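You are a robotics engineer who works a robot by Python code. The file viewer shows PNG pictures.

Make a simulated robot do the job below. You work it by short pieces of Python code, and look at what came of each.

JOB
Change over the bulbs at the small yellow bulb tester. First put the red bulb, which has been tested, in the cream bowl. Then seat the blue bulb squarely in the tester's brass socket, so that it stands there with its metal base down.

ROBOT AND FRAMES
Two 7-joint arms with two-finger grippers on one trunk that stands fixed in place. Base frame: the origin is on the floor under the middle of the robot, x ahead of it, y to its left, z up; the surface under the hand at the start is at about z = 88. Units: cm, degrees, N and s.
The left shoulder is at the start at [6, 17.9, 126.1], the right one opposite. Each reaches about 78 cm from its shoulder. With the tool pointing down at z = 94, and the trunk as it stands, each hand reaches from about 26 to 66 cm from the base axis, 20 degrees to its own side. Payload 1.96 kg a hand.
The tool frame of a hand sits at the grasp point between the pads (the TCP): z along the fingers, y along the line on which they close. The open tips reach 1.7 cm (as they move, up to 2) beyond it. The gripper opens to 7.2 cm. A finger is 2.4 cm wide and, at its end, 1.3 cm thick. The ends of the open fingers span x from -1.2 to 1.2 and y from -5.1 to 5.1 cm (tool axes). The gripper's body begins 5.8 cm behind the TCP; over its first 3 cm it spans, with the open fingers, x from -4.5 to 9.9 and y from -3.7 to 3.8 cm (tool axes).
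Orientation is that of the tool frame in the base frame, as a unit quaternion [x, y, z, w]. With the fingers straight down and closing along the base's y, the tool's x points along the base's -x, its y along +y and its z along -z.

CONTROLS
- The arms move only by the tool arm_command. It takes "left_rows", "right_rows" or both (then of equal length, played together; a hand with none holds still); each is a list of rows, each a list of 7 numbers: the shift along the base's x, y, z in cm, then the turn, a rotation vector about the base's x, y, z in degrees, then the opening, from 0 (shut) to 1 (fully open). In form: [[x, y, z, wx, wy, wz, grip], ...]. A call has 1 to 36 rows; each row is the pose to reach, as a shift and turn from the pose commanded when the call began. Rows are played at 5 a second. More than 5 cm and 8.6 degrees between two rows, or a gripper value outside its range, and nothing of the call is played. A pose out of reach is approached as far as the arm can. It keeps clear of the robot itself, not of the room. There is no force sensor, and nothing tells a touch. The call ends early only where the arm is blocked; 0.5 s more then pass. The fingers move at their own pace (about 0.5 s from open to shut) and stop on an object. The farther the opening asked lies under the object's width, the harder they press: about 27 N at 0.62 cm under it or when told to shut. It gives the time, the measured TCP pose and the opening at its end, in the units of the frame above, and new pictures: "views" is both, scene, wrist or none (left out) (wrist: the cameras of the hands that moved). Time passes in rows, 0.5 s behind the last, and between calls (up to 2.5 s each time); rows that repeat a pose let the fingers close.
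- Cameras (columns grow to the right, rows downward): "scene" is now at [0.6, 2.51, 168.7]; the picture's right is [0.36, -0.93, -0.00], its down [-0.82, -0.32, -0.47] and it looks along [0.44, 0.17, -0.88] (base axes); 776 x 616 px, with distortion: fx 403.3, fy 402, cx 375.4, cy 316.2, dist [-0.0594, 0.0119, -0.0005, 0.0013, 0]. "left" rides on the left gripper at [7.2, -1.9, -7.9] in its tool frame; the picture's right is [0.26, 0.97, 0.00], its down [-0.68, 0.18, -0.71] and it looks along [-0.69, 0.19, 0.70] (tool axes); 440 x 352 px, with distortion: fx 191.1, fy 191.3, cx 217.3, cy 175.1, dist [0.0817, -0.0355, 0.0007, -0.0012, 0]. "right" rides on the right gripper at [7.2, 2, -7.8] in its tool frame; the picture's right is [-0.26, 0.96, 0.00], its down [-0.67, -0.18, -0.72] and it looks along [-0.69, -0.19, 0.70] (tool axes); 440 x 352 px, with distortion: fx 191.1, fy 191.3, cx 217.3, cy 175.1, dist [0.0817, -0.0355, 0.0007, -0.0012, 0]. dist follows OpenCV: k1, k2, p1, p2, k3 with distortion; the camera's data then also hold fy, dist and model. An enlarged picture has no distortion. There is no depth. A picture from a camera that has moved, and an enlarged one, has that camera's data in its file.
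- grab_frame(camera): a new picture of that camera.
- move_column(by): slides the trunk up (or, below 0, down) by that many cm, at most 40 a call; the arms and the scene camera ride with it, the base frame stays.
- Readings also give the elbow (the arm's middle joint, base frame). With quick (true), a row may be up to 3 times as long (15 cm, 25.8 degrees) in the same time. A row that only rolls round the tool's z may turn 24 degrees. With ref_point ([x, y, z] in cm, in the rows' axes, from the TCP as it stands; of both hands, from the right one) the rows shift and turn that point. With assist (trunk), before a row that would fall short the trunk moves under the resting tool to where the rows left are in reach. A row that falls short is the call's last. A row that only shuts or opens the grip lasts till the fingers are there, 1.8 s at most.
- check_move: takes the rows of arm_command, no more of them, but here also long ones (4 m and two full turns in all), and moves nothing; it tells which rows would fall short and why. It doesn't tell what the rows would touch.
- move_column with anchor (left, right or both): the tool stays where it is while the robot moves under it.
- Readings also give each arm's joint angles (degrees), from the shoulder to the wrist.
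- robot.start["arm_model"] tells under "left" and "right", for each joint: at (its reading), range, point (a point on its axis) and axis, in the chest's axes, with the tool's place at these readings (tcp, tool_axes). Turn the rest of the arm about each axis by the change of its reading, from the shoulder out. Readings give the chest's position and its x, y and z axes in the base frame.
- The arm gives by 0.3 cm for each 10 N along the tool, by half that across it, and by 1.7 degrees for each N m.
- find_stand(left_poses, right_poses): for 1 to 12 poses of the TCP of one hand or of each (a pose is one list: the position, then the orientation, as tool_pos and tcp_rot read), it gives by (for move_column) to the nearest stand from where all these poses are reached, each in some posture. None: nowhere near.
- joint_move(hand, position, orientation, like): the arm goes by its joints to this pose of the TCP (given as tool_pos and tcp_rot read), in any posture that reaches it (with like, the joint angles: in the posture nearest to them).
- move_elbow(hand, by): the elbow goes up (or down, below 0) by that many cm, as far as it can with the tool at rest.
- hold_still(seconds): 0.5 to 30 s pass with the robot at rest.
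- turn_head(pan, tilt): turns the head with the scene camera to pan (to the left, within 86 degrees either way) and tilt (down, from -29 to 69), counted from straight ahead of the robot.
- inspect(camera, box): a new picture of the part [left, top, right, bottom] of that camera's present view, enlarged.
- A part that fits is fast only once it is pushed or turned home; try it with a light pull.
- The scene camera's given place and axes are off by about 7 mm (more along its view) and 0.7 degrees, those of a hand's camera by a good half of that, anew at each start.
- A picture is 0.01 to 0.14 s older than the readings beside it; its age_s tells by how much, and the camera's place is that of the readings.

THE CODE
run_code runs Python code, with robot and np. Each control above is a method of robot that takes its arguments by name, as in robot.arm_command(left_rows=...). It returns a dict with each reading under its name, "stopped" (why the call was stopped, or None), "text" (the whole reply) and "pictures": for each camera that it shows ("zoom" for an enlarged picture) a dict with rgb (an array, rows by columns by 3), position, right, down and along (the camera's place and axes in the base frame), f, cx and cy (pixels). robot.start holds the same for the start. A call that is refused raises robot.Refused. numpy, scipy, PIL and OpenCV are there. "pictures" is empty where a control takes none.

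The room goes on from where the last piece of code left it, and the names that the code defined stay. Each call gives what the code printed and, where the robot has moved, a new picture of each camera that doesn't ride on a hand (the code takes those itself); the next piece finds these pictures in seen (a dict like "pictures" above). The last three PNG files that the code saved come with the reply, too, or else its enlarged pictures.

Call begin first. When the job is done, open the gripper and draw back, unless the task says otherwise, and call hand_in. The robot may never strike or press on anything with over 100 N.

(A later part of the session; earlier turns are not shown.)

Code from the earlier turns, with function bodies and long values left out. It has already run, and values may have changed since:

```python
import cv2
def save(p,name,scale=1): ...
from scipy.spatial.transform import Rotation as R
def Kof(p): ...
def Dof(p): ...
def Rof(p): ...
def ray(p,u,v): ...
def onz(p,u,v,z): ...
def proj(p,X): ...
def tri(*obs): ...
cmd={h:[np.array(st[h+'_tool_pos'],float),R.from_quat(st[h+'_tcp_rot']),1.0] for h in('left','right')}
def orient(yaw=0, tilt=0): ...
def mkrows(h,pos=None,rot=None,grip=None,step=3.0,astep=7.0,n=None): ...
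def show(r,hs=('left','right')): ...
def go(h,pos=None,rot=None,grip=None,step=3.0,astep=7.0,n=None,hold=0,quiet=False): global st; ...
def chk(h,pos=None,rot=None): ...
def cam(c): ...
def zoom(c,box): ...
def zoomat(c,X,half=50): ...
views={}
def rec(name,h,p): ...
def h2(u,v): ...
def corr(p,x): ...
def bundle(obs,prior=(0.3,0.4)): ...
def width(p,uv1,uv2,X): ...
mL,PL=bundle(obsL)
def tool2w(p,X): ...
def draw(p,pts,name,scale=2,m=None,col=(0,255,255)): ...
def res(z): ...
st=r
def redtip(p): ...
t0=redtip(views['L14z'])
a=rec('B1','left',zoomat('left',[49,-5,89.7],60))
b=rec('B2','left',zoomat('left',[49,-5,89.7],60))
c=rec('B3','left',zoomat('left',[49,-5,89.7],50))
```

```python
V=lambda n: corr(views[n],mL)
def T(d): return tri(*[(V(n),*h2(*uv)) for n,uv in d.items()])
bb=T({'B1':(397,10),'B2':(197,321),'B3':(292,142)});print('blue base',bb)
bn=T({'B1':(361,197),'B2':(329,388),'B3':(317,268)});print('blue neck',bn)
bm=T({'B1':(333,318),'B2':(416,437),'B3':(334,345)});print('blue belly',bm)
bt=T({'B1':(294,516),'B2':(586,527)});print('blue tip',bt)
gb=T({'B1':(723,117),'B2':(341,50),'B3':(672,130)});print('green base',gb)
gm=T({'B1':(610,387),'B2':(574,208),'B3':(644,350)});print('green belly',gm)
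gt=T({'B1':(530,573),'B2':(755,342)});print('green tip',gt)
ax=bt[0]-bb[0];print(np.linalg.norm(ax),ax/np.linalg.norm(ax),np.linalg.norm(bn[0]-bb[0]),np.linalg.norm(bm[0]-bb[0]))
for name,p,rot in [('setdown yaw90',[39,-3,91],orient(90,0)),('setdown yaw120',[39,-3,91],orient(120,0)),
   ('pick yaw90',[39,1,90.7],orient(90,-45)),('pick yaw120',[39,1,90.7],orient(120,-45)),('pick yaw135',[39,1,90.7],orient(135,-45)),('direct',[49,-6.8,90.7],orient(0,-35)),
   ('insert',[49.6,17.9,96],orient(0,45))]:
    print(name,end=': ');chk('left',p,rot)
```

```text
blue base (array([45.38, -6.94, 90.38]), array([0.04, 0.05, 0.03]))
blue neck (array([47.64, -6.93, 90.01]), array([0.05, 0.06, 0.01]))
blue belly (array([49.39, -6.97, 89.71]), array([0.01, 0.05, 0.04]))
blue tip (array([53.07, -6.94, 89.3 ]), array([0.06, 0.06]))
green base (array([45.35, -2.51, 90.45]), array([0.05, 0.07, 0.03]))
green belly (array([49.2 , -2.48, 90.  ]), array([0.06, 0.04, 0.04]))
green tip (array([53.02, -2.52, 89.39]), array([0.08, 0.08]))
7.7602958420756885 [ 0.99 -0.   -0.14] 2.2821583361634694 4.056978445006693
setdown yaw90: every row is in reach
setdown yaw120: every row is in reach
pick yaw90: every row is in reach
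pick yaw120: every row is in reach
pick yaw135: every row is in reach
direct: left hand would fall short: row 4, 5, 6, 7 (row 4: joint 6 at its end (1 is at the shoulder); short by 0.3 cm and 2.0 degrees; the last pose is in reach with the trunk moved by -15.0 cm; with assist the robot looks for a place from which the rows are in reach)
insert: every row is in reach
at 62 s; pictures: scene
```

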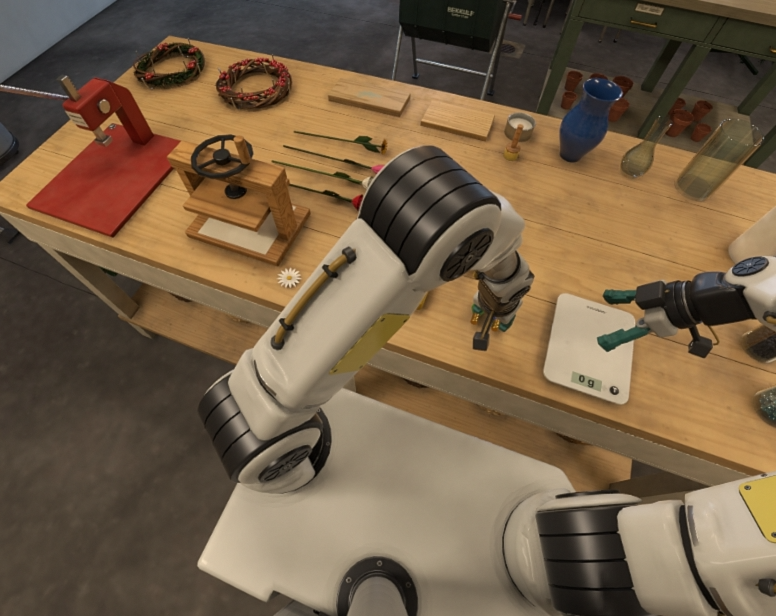

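```python
go('left',[46.2,-6.9,95],orient(0,0),grip=2.8/7.2,hold=1)
def fine(h,target,tol=0.06,it=3,axes=(1,1,1)):
    for i in range(it):
        e=(np.array(target)-np.array(st[h+'_tool_pos']))*np.array(axes)
        if np.abs(e).max()<tol: break
        go(h,cmd[h][0]+e,n=2,quiet=True)
    show(st,[h])
fine('left',[46.05,-6.94,95],tol=0.1,it=2)
go('left',cmd['left'][0]+[0,0,-2.3],step=0.8)
a=rec('B4','left',zoom('left',[140,60,300,188]))
draw(a,[bb[0],bn[0],bm[0],bt[0],gb[0]],'a.png',2,mL)
```

```text
left pos [46.   -6.92 95.02] err [-0.2  -0.02  0.02] rerr [0.23 0.11 0.11] w 2.8 J [-32.9, 54.9, -1.5, 85.2, 1.9, 39.9, 30.7]
left pos [46.   -6.92 95.02] err [-0.2  -0.02  0.02] rerr [0.23 0.11 0.11] w 2.8 J [-32.9, 54.9, -1.5, 85.2, 1.9, 39.9, 30.7]
left pos [46.   -6.93 92.68] err [-0.2  -0.03 -0.02] rerr [0.11 0.   0.  ] w 2.8 J [-32.8, 58.6, -1.4, 83.7, 2.0, 37.6, 30.5]
at 64 s; pictures: scene, a.png
```

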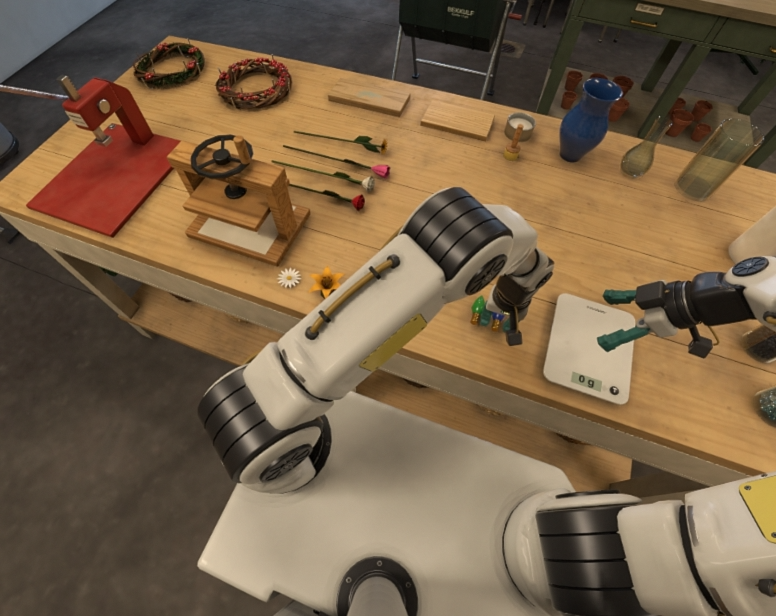

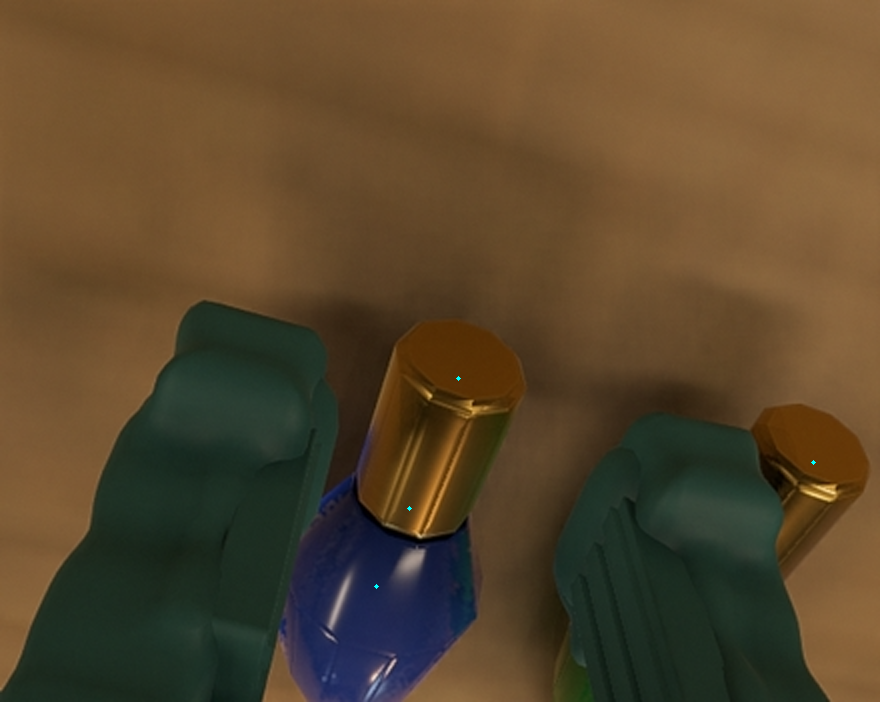

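```python
go('left',cmd['left'][0]+[0,0,-1.75],step=0.6)
a=rec('B5','left',zoom('left',[140,90,300,218]));save(a,'a.png',2)
go('left',grip=1.9/7.2,n=1,hold=1,quiet=True)
go('left',grip=1.05/7.2,n=1,hold=3)
b=rec('B6','left',zoom('left',[140,90,300,218]));save(b,'b.png',2)
pickpos=np.array(st['left_tool_pos'])
go('left',cmd['left'][0]+[0,0,5],step=1)
c=rec('B7','left',zoom('left',[140,90,300,218]));save(c,'c.png',2)
```

```text
left pos [45.98 -6.79 90.89] err [-0.22  0.11 -0.06] rerr [0.11 0.   0.  ] w 2.8 J [-32.7, 61.5, -1.4, 82.2, 2.0, 36.3, 30.4]
left pos [45.8  -6.71 90.88] err [-0.4   0.19 -0.07] rerr [-0.34  0.    0.  ] w 1.54 J [-32.5, 61.3, -1.1, 82.5, 2.1, 36.0, 30.2]
left pos [45.92 -6.78 95.85] err [-0.28  0.12 -0.1 ] rerr [-0.23  0.11  0.  ] w 1.48 J [-32.6, 53.4, -1.3, 86.1, 2.0, 40.3, 30.3]
at 69 s; pictures: scene, a.png, b.png, c.png
```

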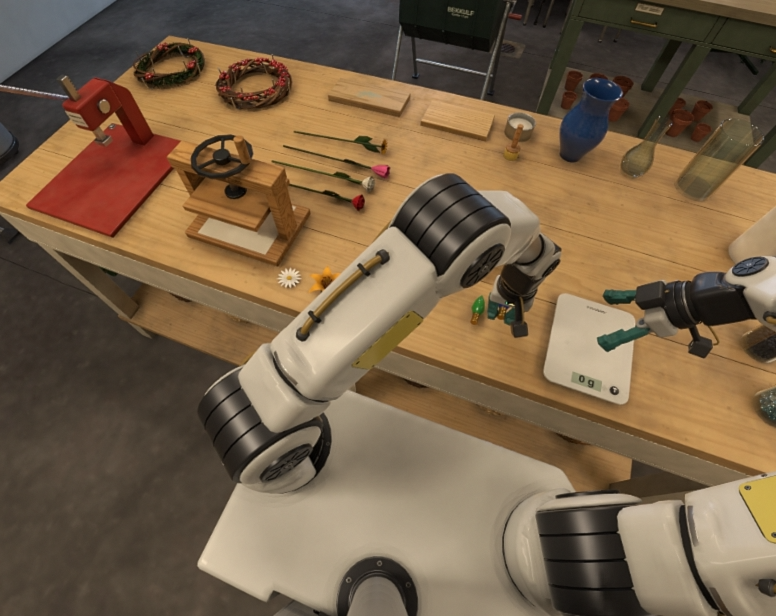

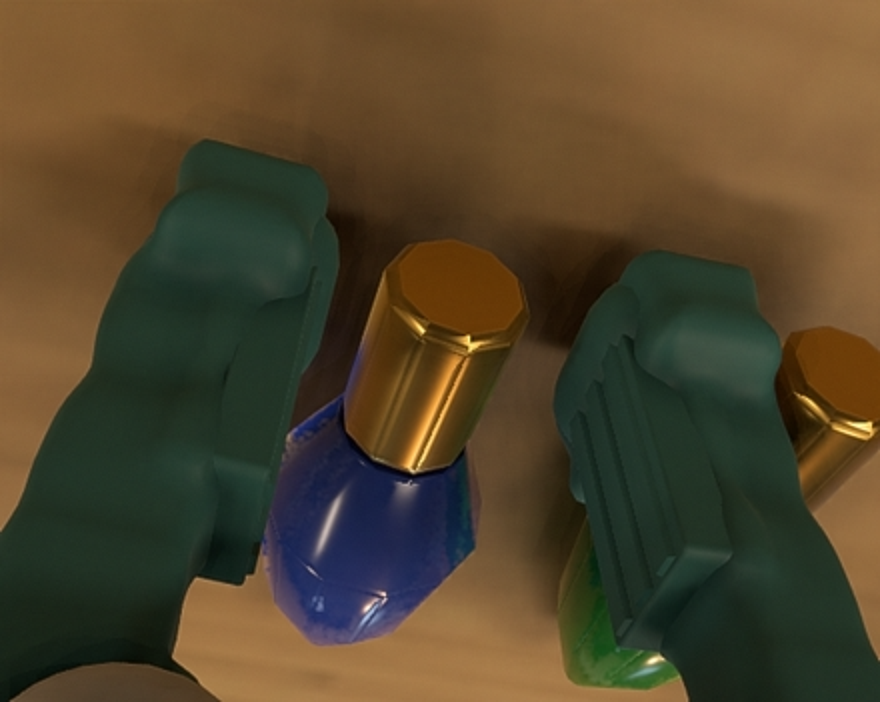

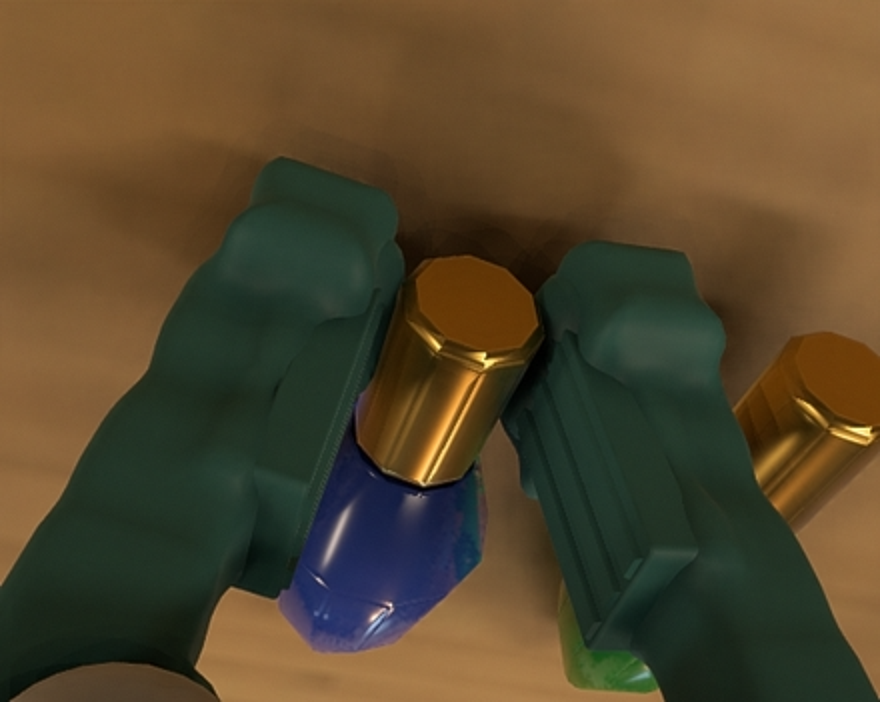

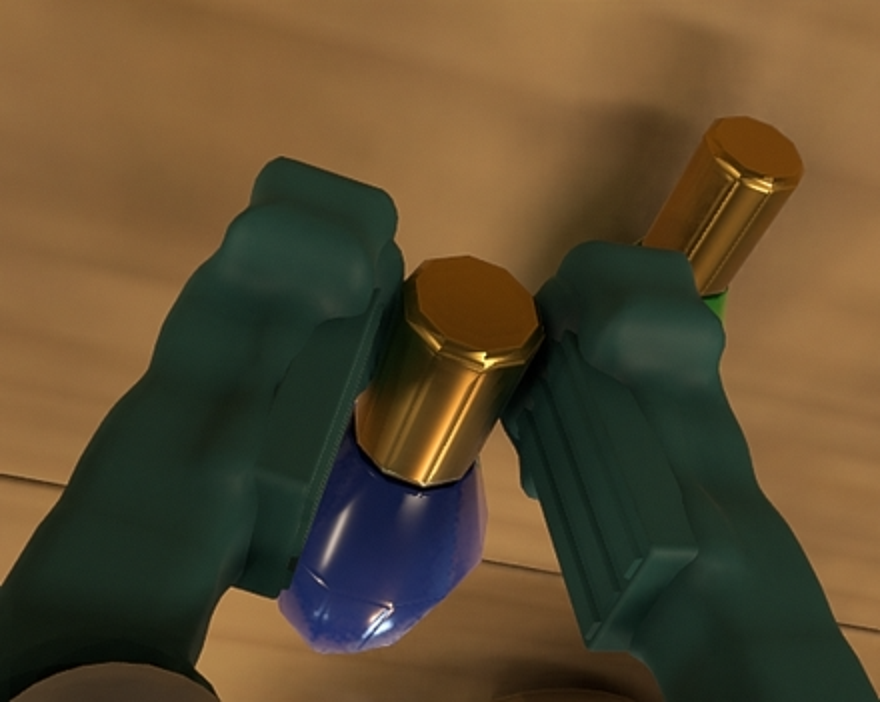

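```python
go('left',[42,-5,97],orient(30,0),step=2)
go('left',[40.5,-3.2,96],orient(100,0),step=2)
go('left',[40.5,-3.2,92],step=1.2)
fine('left',[40.3,-3.2,91.3],tol=0.15,it=1)
fine('left',[40.3,-3.2,90.92],tol=0.05,it=2,axes=(0,0,1))
a=rec('B8','left',zoom('left',[140,90,300,218]));save(a,'a.png',2)
b=cam('left');save(b,'b.png',2)
```

```text
left pos [41.89 -4.92 97.01] err [-0.11  0.08  0.01] rerr [-0.03  0.11  0.13] w 1.48 J [-39.1, 45.6, -8.0, 100.2, 10.1, 34.8, 55.4]
left pos [40.17 -3.28 95.95] err [-0.33 -0.08 -0.05] rerr [ 0.07  0.09 -0.02] w 1.48 J [-50.4, 46.5, -22.1, 105.8, 29.9, 33.5, 109.1]
left pos [40.31 -3.15 91.9 ] err [-0.19  0.05 -0.1 ] rerr [-0.09  0.07 -0.18] w 1.48 J [-47.7, 53.1, -18.9, 102.9, 32.1, 29.3, 107.2]
left pos [40.4  -3.1  91.21] err [-0.09  0.15 -0.19] rerr [-0.09  0.07 -0.18] w 1.48 J [-47.4, 54.2, -18.5, 102.3, 32.4, 28.9, 107.1]
left pos [40.15 -3.23 90.85] err [-0.34  0.02  0.07] rerr [-0.01  0.16 -0.18] w 1.48 J [-47.2, 55.1, -18.1, 101.9, 32.7, 28.3, 106.9]
at 77 s; pictures: scene, a.png, b.png
```

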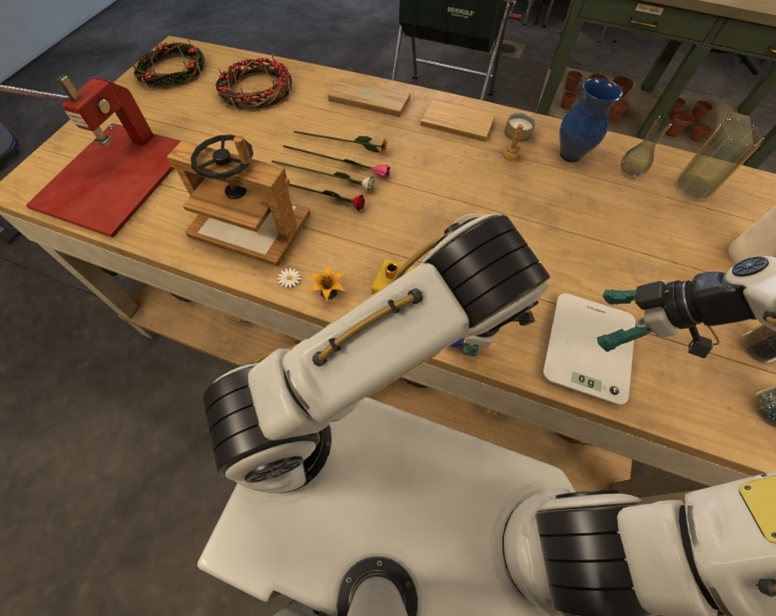

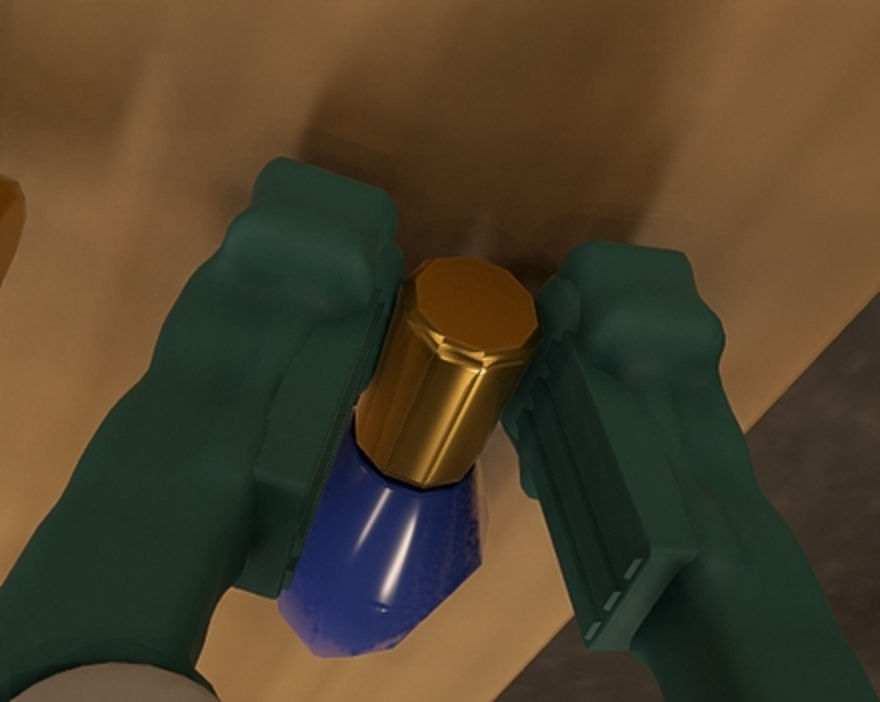

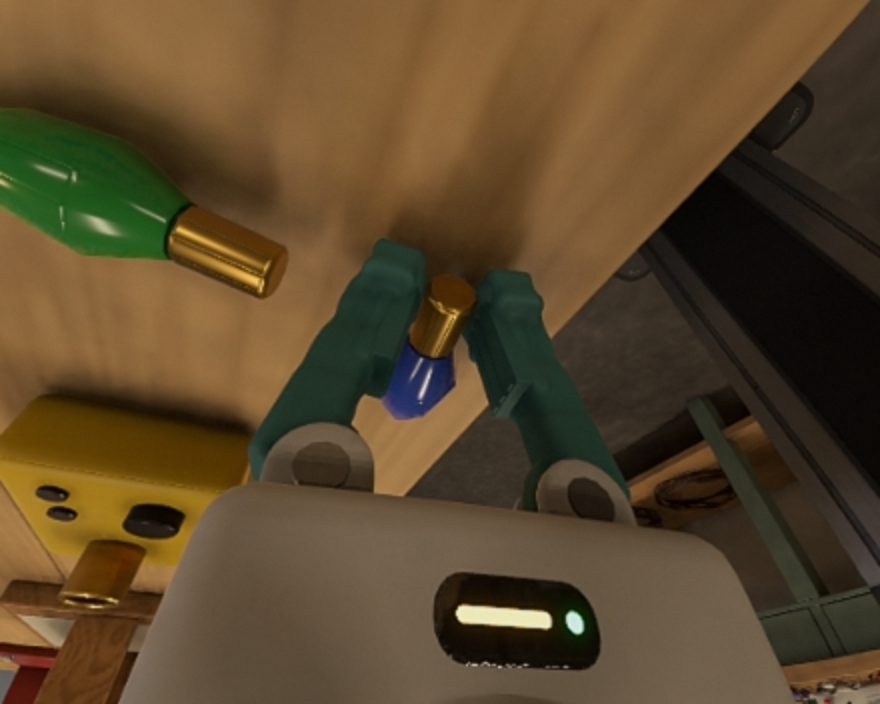

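```python
go('left',grip=1.9/7.2,n=1,hold=2,quiet=True)
go('left',grip=3.2/7.2,n=1,hold=2,quiet=True)
go('left',[40.5,-3.2,95],step=1,quiet=True)
go('left',[40,0,98],grip=5/7.2,step=2)
a=rec('C1','left',zoomat('left',[39.6,0.2,89.7],45));save(a,'a.png',2)
go('left',[40,0,98],orient(20,0))
b=rec('C2','left',zoomat('left',[39.6,0.2,89.7],55));save(b,'b.png',2)
go('left',[40,0,98],orient(100,0),quiet=True)
go('left',[38.8,4.5,96],orient(100,-45))
c=rec('C3','left',zoomat('left',[39.6,0.2,89.7],50));save(c,'c.png',2)
```

```text
left pos [39.82  0.04 98.01] err [-0.18  0.04  0.01] rerr [ 0.42 -0.21 -0.18] w 4.96 J [-49.0, 40.7, -23.8, 112.1, 28.4, 32.8, 105.9]
left pos [39.79  0.01 98.01] err [-0.21  0.01  0.01] rerr [ 0.09  0.13 -0.19] w 4.96 J [-32.8, 38.1, -5.6, 112.0, 6.8, 30.2, 42.2]
left pos [38.59  4.53 96.04] err [-0.21  0.03  0.04] rerr [ 0.03 -0.13  0.06] w 4.96 J [29.5, 51.0, 28.9, 125.7, 73.6, 24.0, 17.4]
at 90 s; pictures: scene, a.png, b.png, c.png
```

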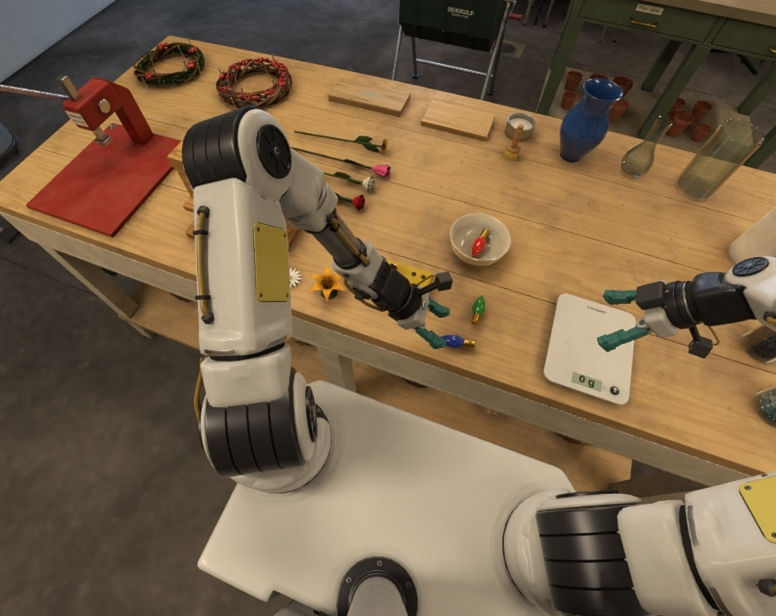

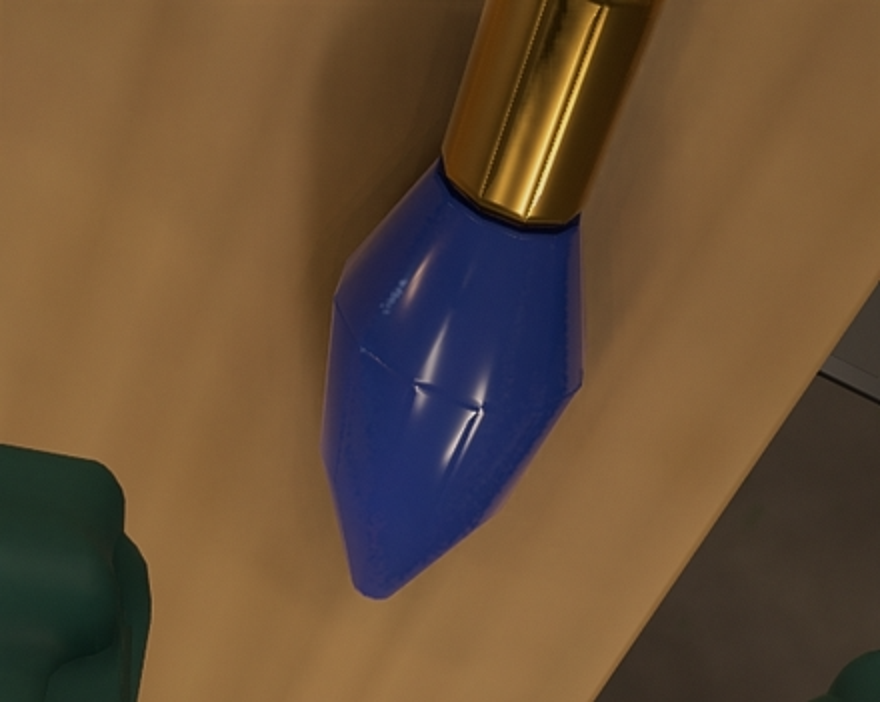

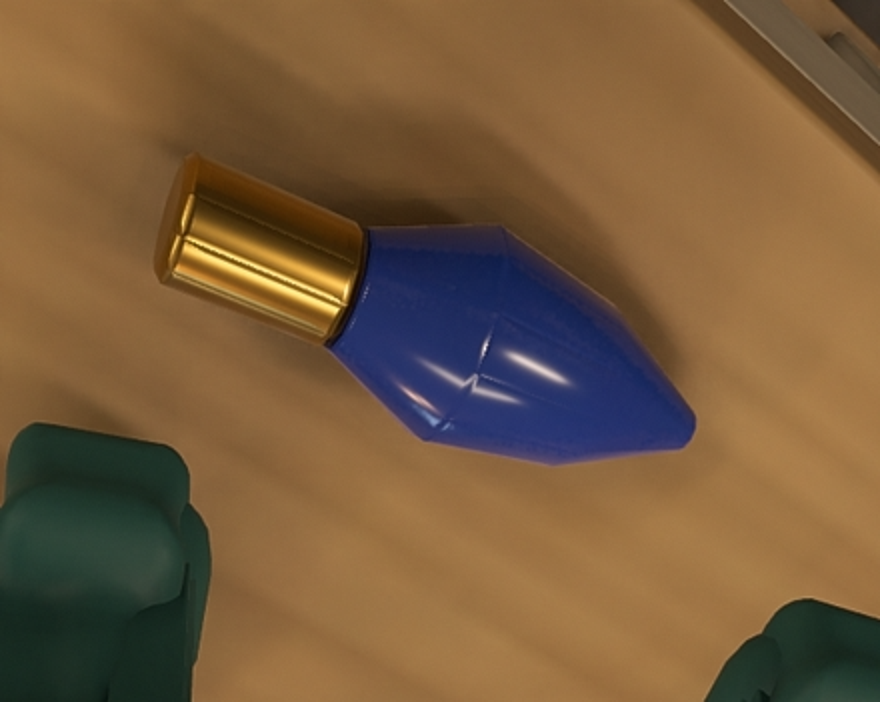

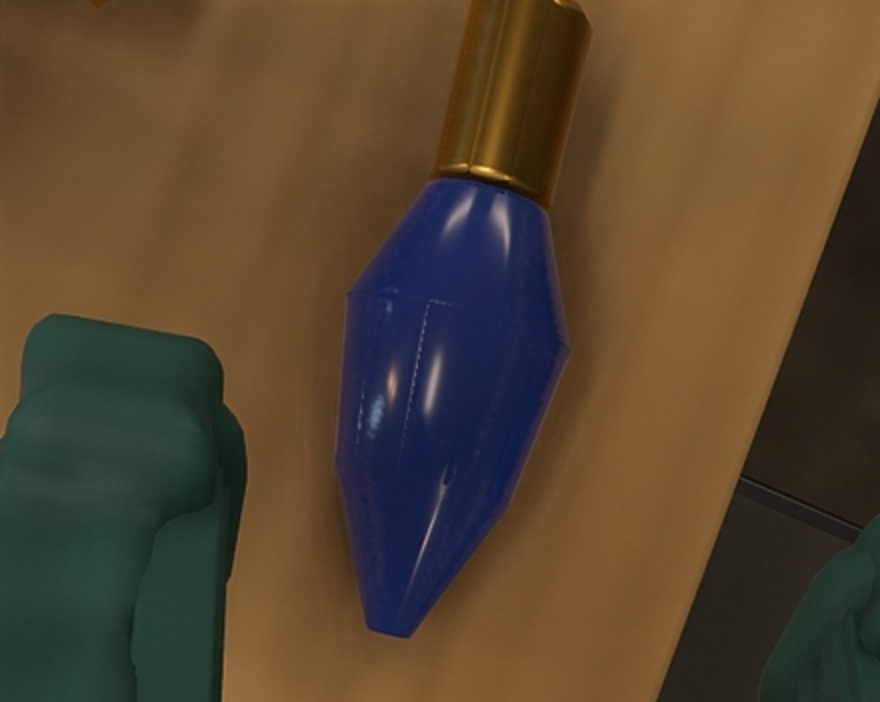

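```python
cn=T({'C1':(511,189),'C2':(348,287),'C3':(491,196)});print('neck',cn)
cm=T({'C1':(459,335),'C2':(465,333),'C3':(459,320)});print('belly',cm)
ct=T({'C1':(376,586),'C2':(687,430),'C3':(390,632)});print('tip',ct)
cb=onz(V('C2'),*h2(176,217),90.38);print('base',cb)
ax=ct[0]-cn[0];ax/=np.linalg.norm(ax);print(ax,np.degrees(np.arctan2(ax[1],ax[0])),np.degrees(np.arcsin(ax[2])))
ax2=ct[0]-cb;print(np.degrees(np.arctan2(ax2[1],ax2[0])))
yawB=float(np.degrees(np.arctan2(ax2[1],ax2[0])))
Rg=orient(yawB,-50)
belly=cm[0].copy()
G=belly-Rg.apply([-0.35,0,0.9]);print('G',G)
go('left',G+[0,0,3.5],Rg,grip=4.6/7.2,step=1.5)
fine('left',G+[0,0,1.5],tol=0.08,it=2)
a=rec('C4','left',zoom('left',[140,60,300,188]))
draw(a,[cb,cn[0],cm[0],ct[0]],'a.png',2,mL)
```

```text
neck (array([39.94, -1.36, 89.92]), array([0.06, 0.09, 0.06]))
belly (array([39.7 ,  0.28, 89.8 ]), array([0.06, 0.06, 0.06]))
tip (array([39.12,  4.12, 89.1 ]), array([0.08, 0.09, 0.06]))
base [40.32 -3.71 90.38]
[-0.15  0.98 -0.15] 98.51129007210416 -8.372094425416204
98.68983721123035
G [39.63  0.74 90.64]
left pos [39.27  0.77 94.21] err [-0.36  0.03  0.07] rerr [ 0.08 -0.09  0.13] w 4.59 J [28.5, 60.5, 32.3, 120.2, 77.1, 23.0, 11.5]
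left pos [39.65  0.63 92.18] err [-0.12 -0.07 -0.03] rerr [ 0.01 -0.17  0.16] w 4.59 J [27.9, 65.0, 31.4, 117.0, 77.1, 22.4, 9.4]
at 94 s; pictures: scene, a.png
```

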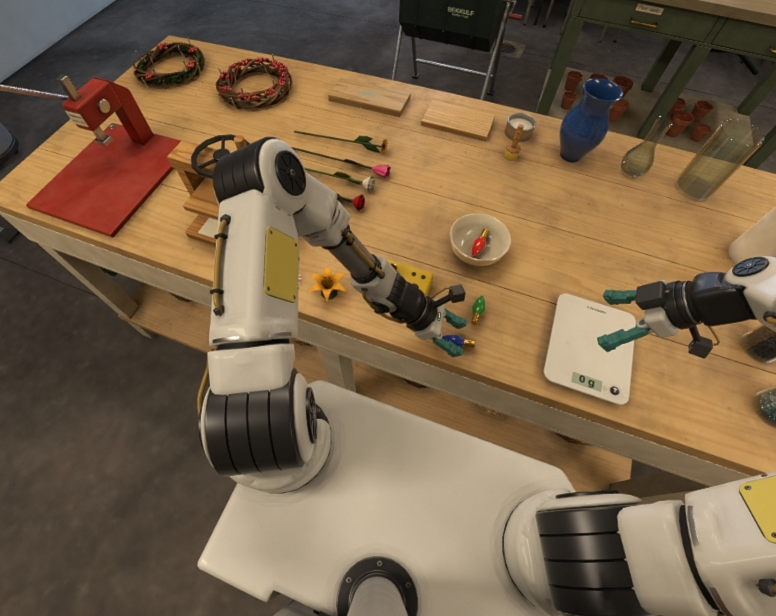

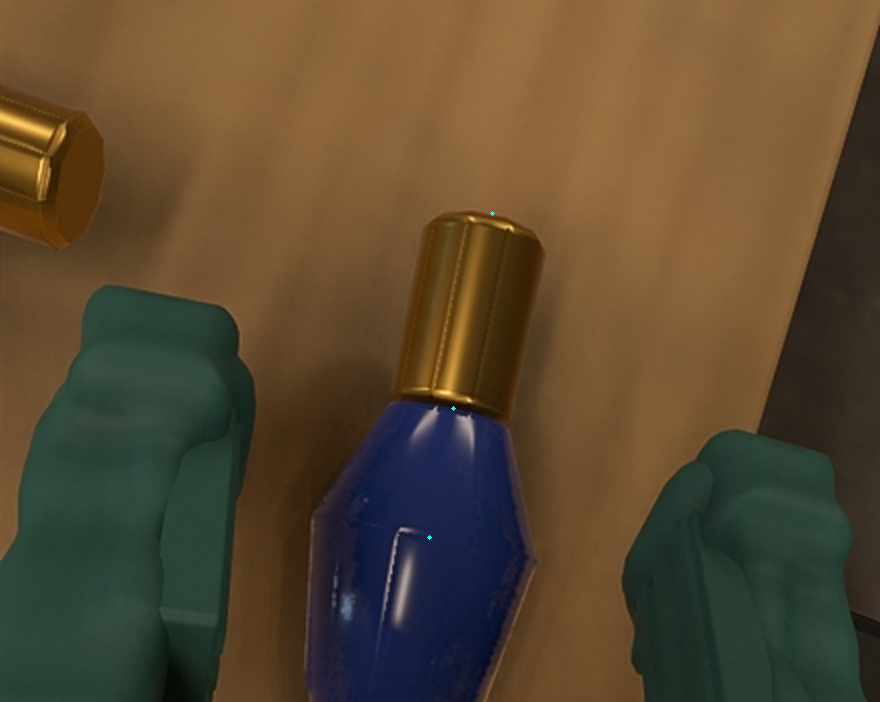

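```python
go('left',cmd['left'][0]+[0,0.05,-1.52],step=0.5)
a=rec('C5','left',zoom('left',[140,80,300,208]));save(a,'a.png',2)
go('left',grip=3.3/7.2,n=1,hold=1,quiet=True)
go('left',grip=2.35/7.2,n=1,hold=3)
b=rec('C6','left',zoom('left',[140,80,300,208]));save(b,'b.png',2)
Tg=(np.array(st['left_tool_pos']),R.from_quat(st['left_tcp_rot']))
go('left',cmd['left'][0]+[0,0,4],step=1)
c=rec('C7','left',zoom('left',[140,80,300,208]));save(c,'c.png',2)
for n,X in (('base',cb),('neck',cn[0]),('belly',cm[0]),('tip',ct[0])): print(n,Tg[1].inv().apply(X-Tg[0]))
```

```text
left pos [39.56  0.82 90.62] err [-0.21  0.07 -0.07] rerr [-0.03 -0.06  0.02] w 4.59 J [27.9, 68.3, 30.8, 115.0, 77.3, 22.1, 7.3]
left pos [39.58  0.84 90.65] err [-0.19  0.09 -0.04] rerr [-0.01  0.12  0.02] w 2.94 J [27.6, 68.0, 30.5, 115.0, 76.9, 22.2, 8.1]
left pos [39.57  0.87 94.73] err [-0.2   0.12  0.04] rerr [-0.01  0.12  0.02] w 2.94 J [27.9, 59.3, 31.9, 120.0, 75.7, 23.7, 14.1]
base [ 2.76 -0.04  3.71]
neck [ 0.87 -0.03  2.18]
belly [-0.29 -0.04  0.99]
tip [-3.31 -0.05 -1.54]
at 98 s; pictures: scene, a.png, b.png, c.png
```

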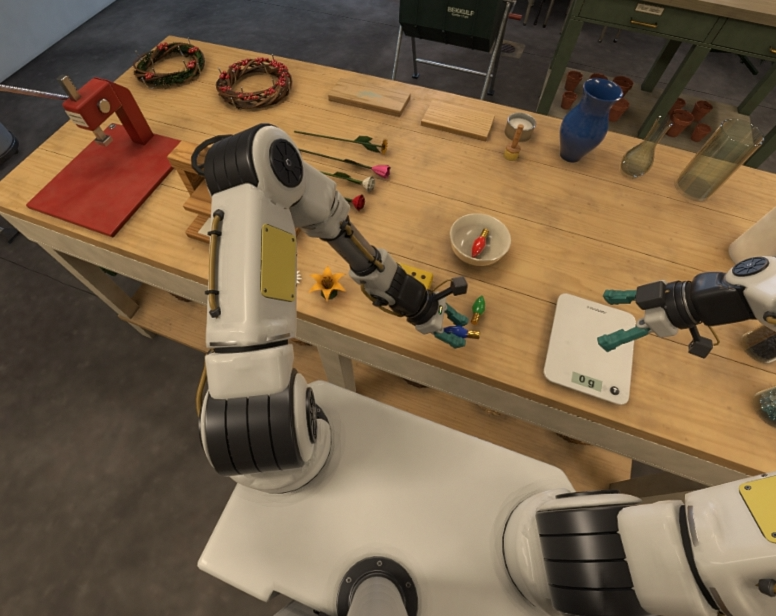

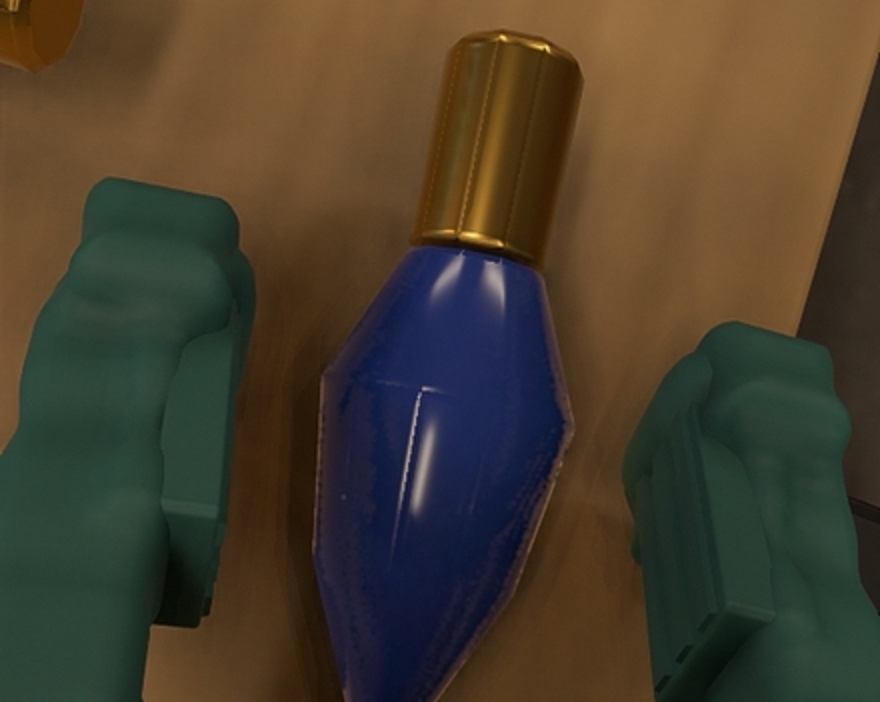

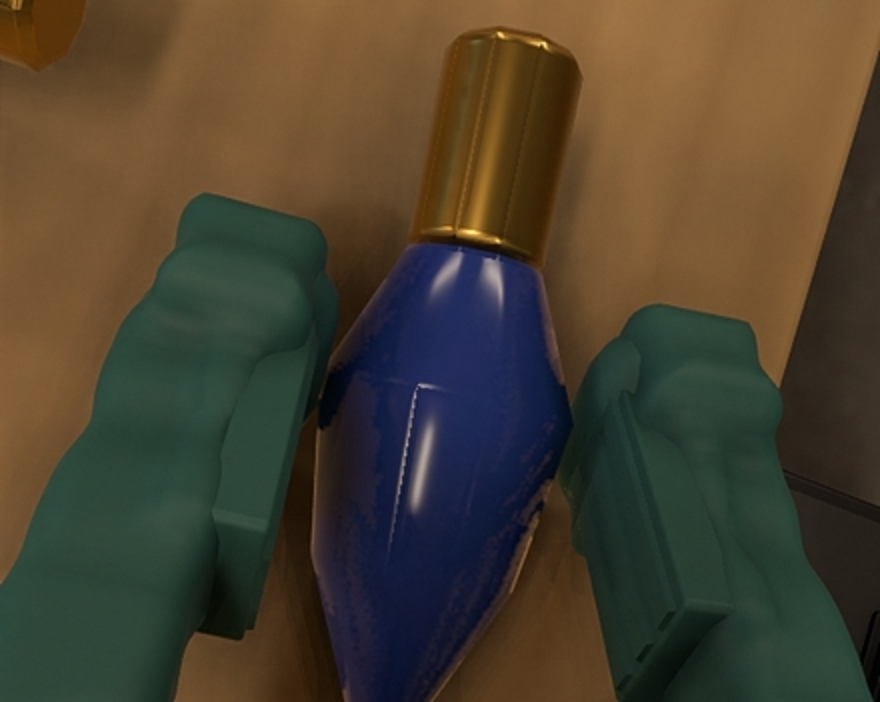

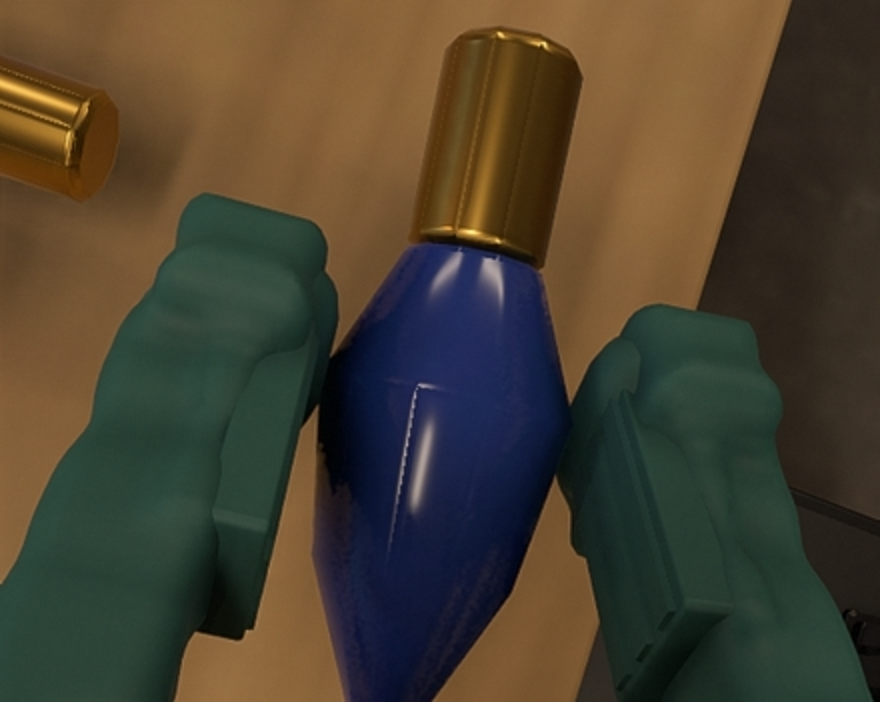

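```python
go('left',[41,4,104],step=2,quiet=True)
go('left',[44,10,106],orient(50,0),step=2,astep=6)
go('left',[48.5,17.9,106],orient(0,20),step=2,astep=6)
go('left',[48.8,17.9,102.5],orient(0,49),step=2,astep=5)
go('right',[47,-8,106],orient(90,35),quiet=True)
go('right',[48,-2,97],orient(90,40))
a=rec('D1','left',cam('left'));save(a,'a.png',2)
b=rec('D1r','right',cam('right'));save(b,'b.png',2)
c=rec('D1rz','right',zoomat('right',[49.6,17.9,98.5],45));save(c,'c.png',2)
```

```text
left pos [ 43.79  10.03 105.91] err [-0.21  0.03 -0.09] rerr [-0.1  -0.05 -0.1 ] w 2.94 J [-8.4, 26.0, 3.5, 112.1, -2.1, 41.8, 63.0]
left pos [ 48.28  17.96 105.92] err [-0.22  0.06 -0.08] rerr [0.   0.08 0.  ] w 2.94 J [10.9, 23.9, 11.7, 119.2, -14.3, 17.8, 11.8]
left pos [ 48.59  17.95 102.52] err [-0.21  0.05  0.02] rerr [-0.01  0.23 -0.26] w 2.94 J [-13.7, 32.4, -14.3, 133.9, -7.0, -34.7, 12.4]
right pos [48.54  2.84 96.23] err [ 0.54  4.84 -0.77] rerr [-0.05  0.1  -0.05] w 7.22 J [23.7, 68.1, 45.2, 94.3, -2.8, 27.2, -89.7]
at 110 s; pictures: scene, a.png, b.png, c.png
```

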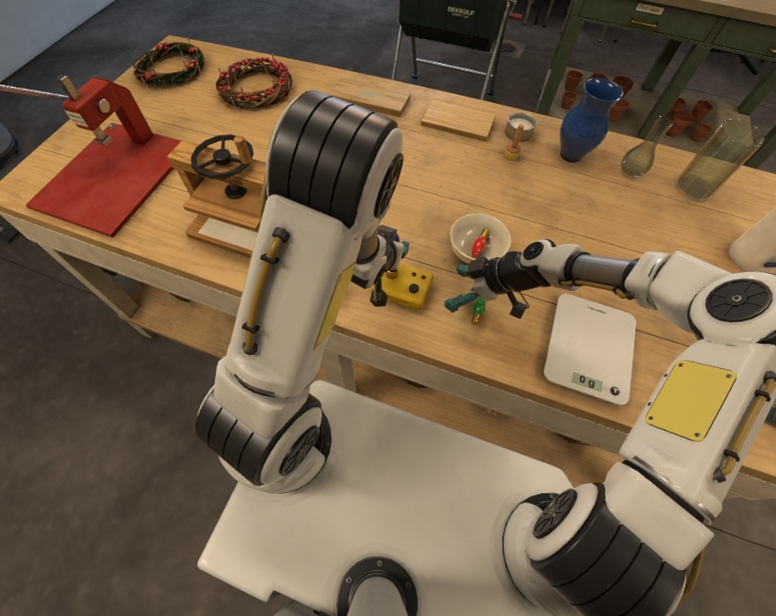

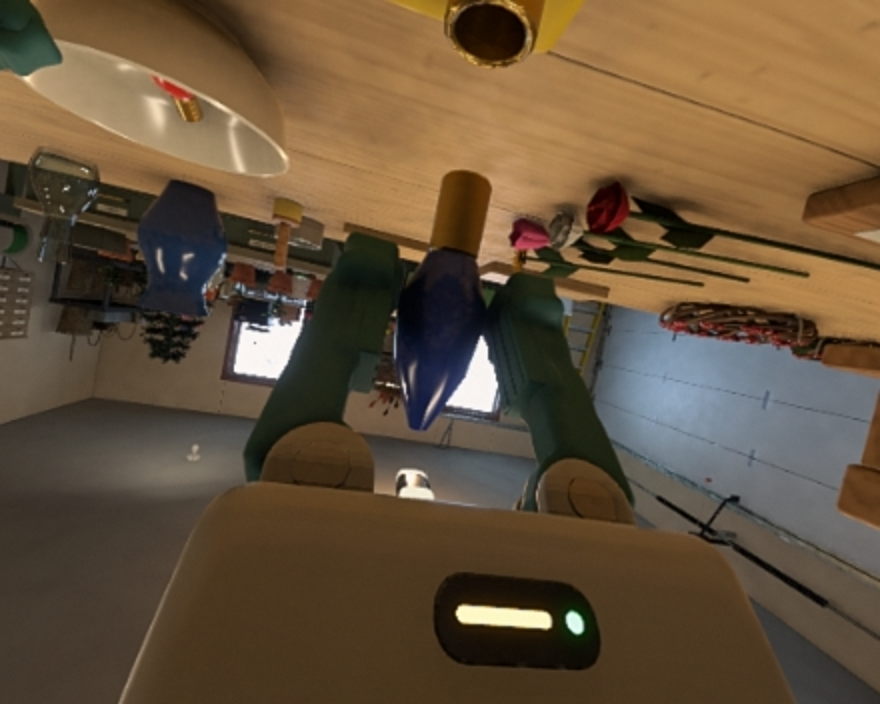

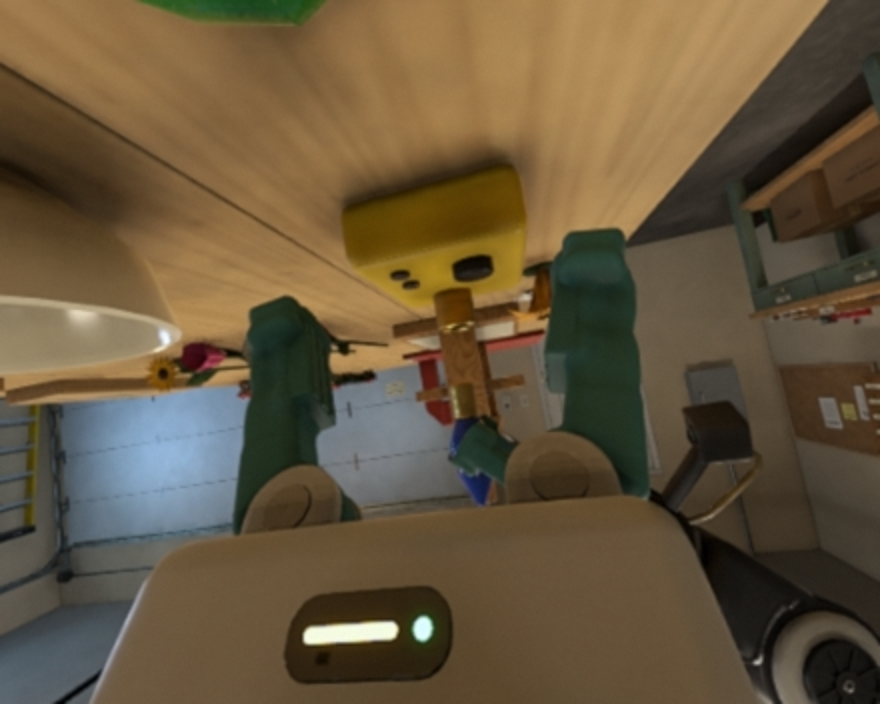

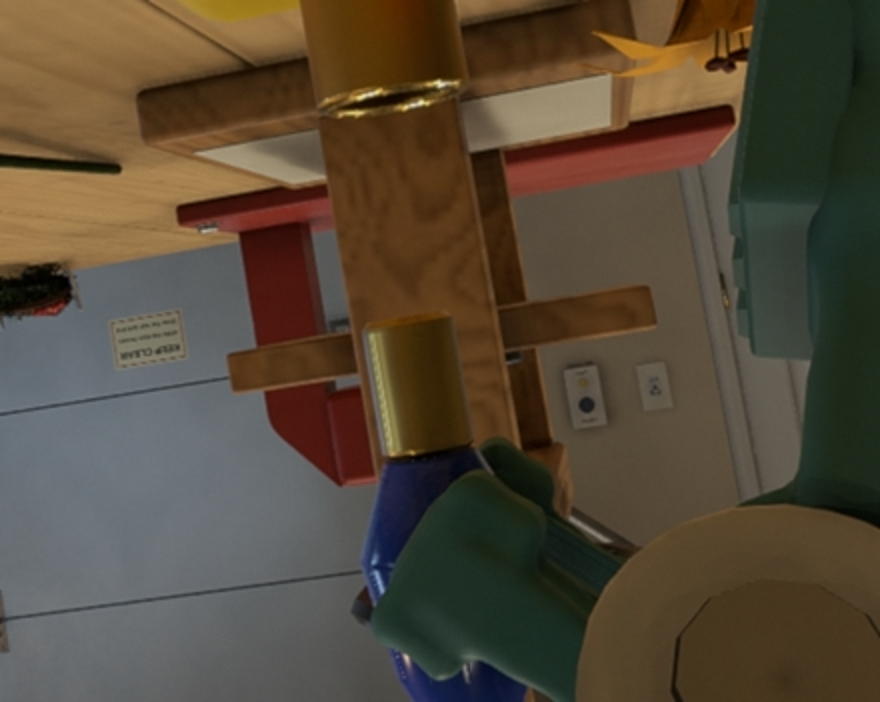

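```python
cmd['right'][0]=np.array(st['right_tool_pos'])
go('left',[48.8,17.87,99.4],step=0.8)
a=rec('D2','left',zoomat('left',[49.6,17.9,95.6],50));
c=rec('D2r','right',zoomat('right',[49.6,17.9,95.6],36));
tb=np.array([[2.76,-.04,3.71],[.87,-.03,2.18],[-.29,-.04,.99],[-3.31,-.05,-1.54]])
W=np.array([tool2w(a,x) for x in tb]);print(W)
S=PL['sock']
pts=list(W)+[S+[0,0,z] for z in (-2.4,-1,0,1,2,3)]
draw(a,pts,'a.png',2,mL);draw(c,pts,'c.png',2)
```

```text
left pos [48.67 17.88 99.41] err [-0.13  0.01  0.01] rerr [-0.01 -0.13 -0.26] w 2.94 J [-15.4, 39.9, -15.1, 131.7, -5.5, -39.9, 13.8]
[[ 49.67  17.83  94.9 ]
 [ 49.75  17.84  97.33]
 [ 49.61  17.84  98.98]
 [ 49.67  17.83 102.92]]
at 112 s; pictures: scene, a.png, c.png
```

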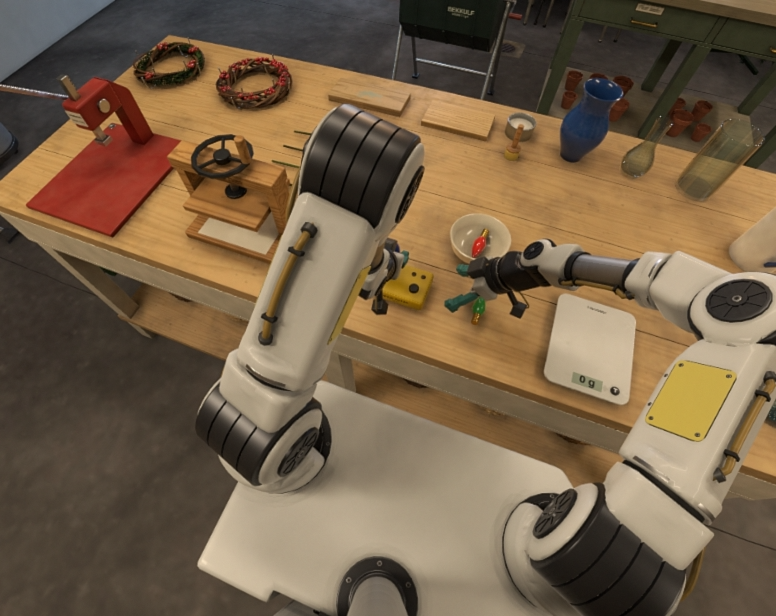

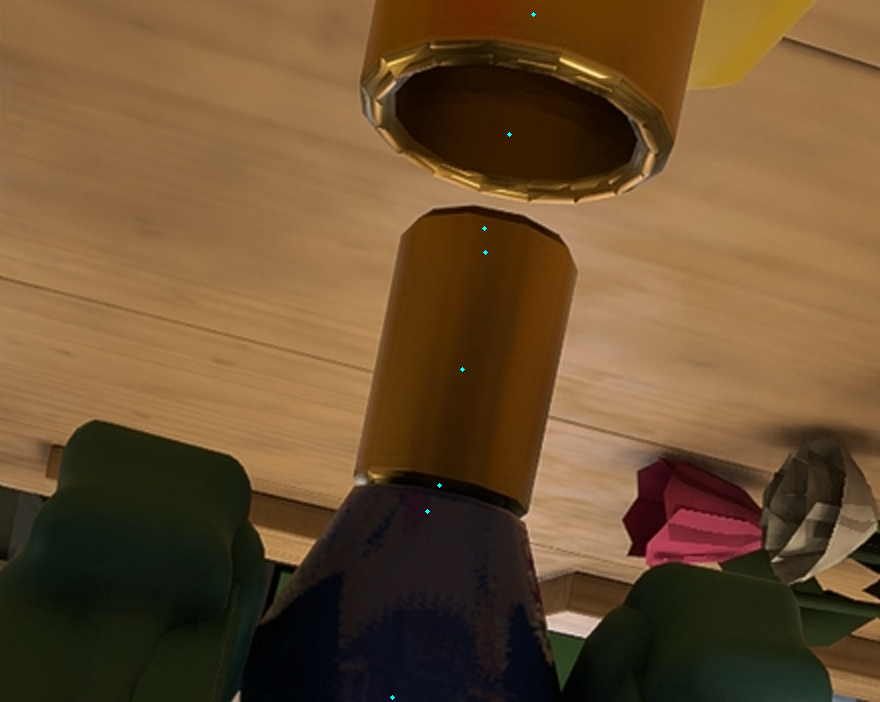

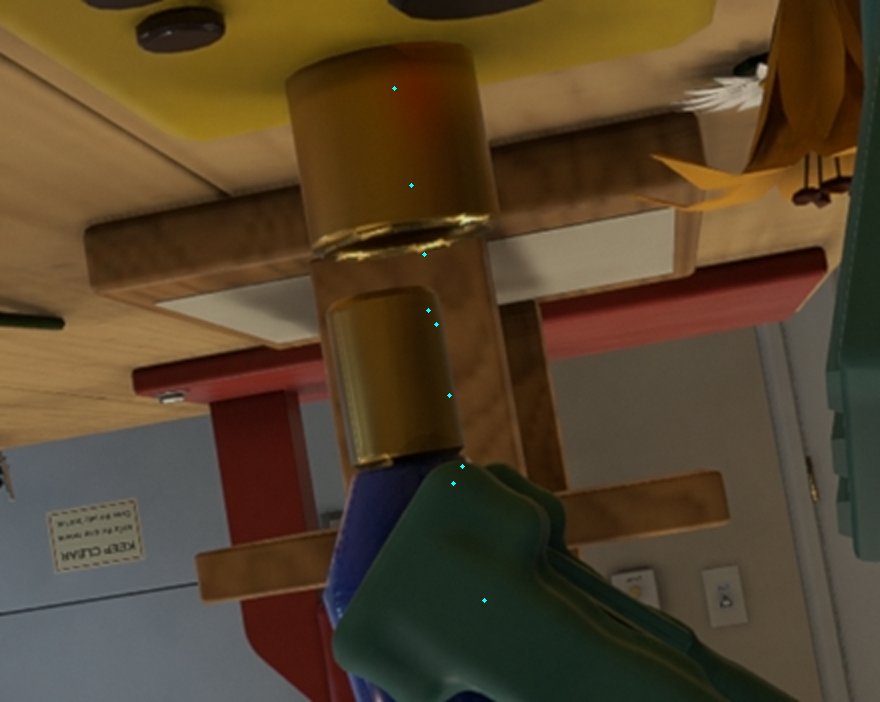

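```python
def T2(nl,uvl,nr,uvr): return tri((V(nl),*h2(*uvl)),(views[nr],*h2(*uvr)))[0]
s_=T2('D2',(517,122),'D2r',(403,238)); b_=T2('D2',(490,243),'D2r',(383,297)); n_=T2('D2',(441,497),'D2r',(409,459))
print(s_,b_-s_,n_-s_)
d=(b_+n_)/2-s_
go('left',cmd['left'][0]+[-d[0],-d[1],-0.4],orient(0,50),n=3,hold=1)
a=rec('D3','left',zoomat('left',[49.6,17.9,95.2],50));
c=rec('D3r','right',zoomat('right',[49.6,17.9,95.2],30));
off=np.array(s_)
draw(a,[s_+[0,0,z] for z in (-2,-1,0,1,2,3)],'a.png',2,mL);draw(c,[s_+[0,0,z] for z in (-2,-1,0,1,2,3)],'c.png',2)
```

```text
[49.87 17.98 93.84] [0.45 0.06 0.82] [0.48 0.08 3.13]
left pos [48.16 17.79 98.92] err [-0.18 -0.01 -0.08] rerr [-0.26  0.2  -0.25] w 2.94 J [-15.5, 40.7, -14.9, 132.6, -5.0, -42.3, 13.7]
at 113 s; pictures: scene, a.png, c.png
```

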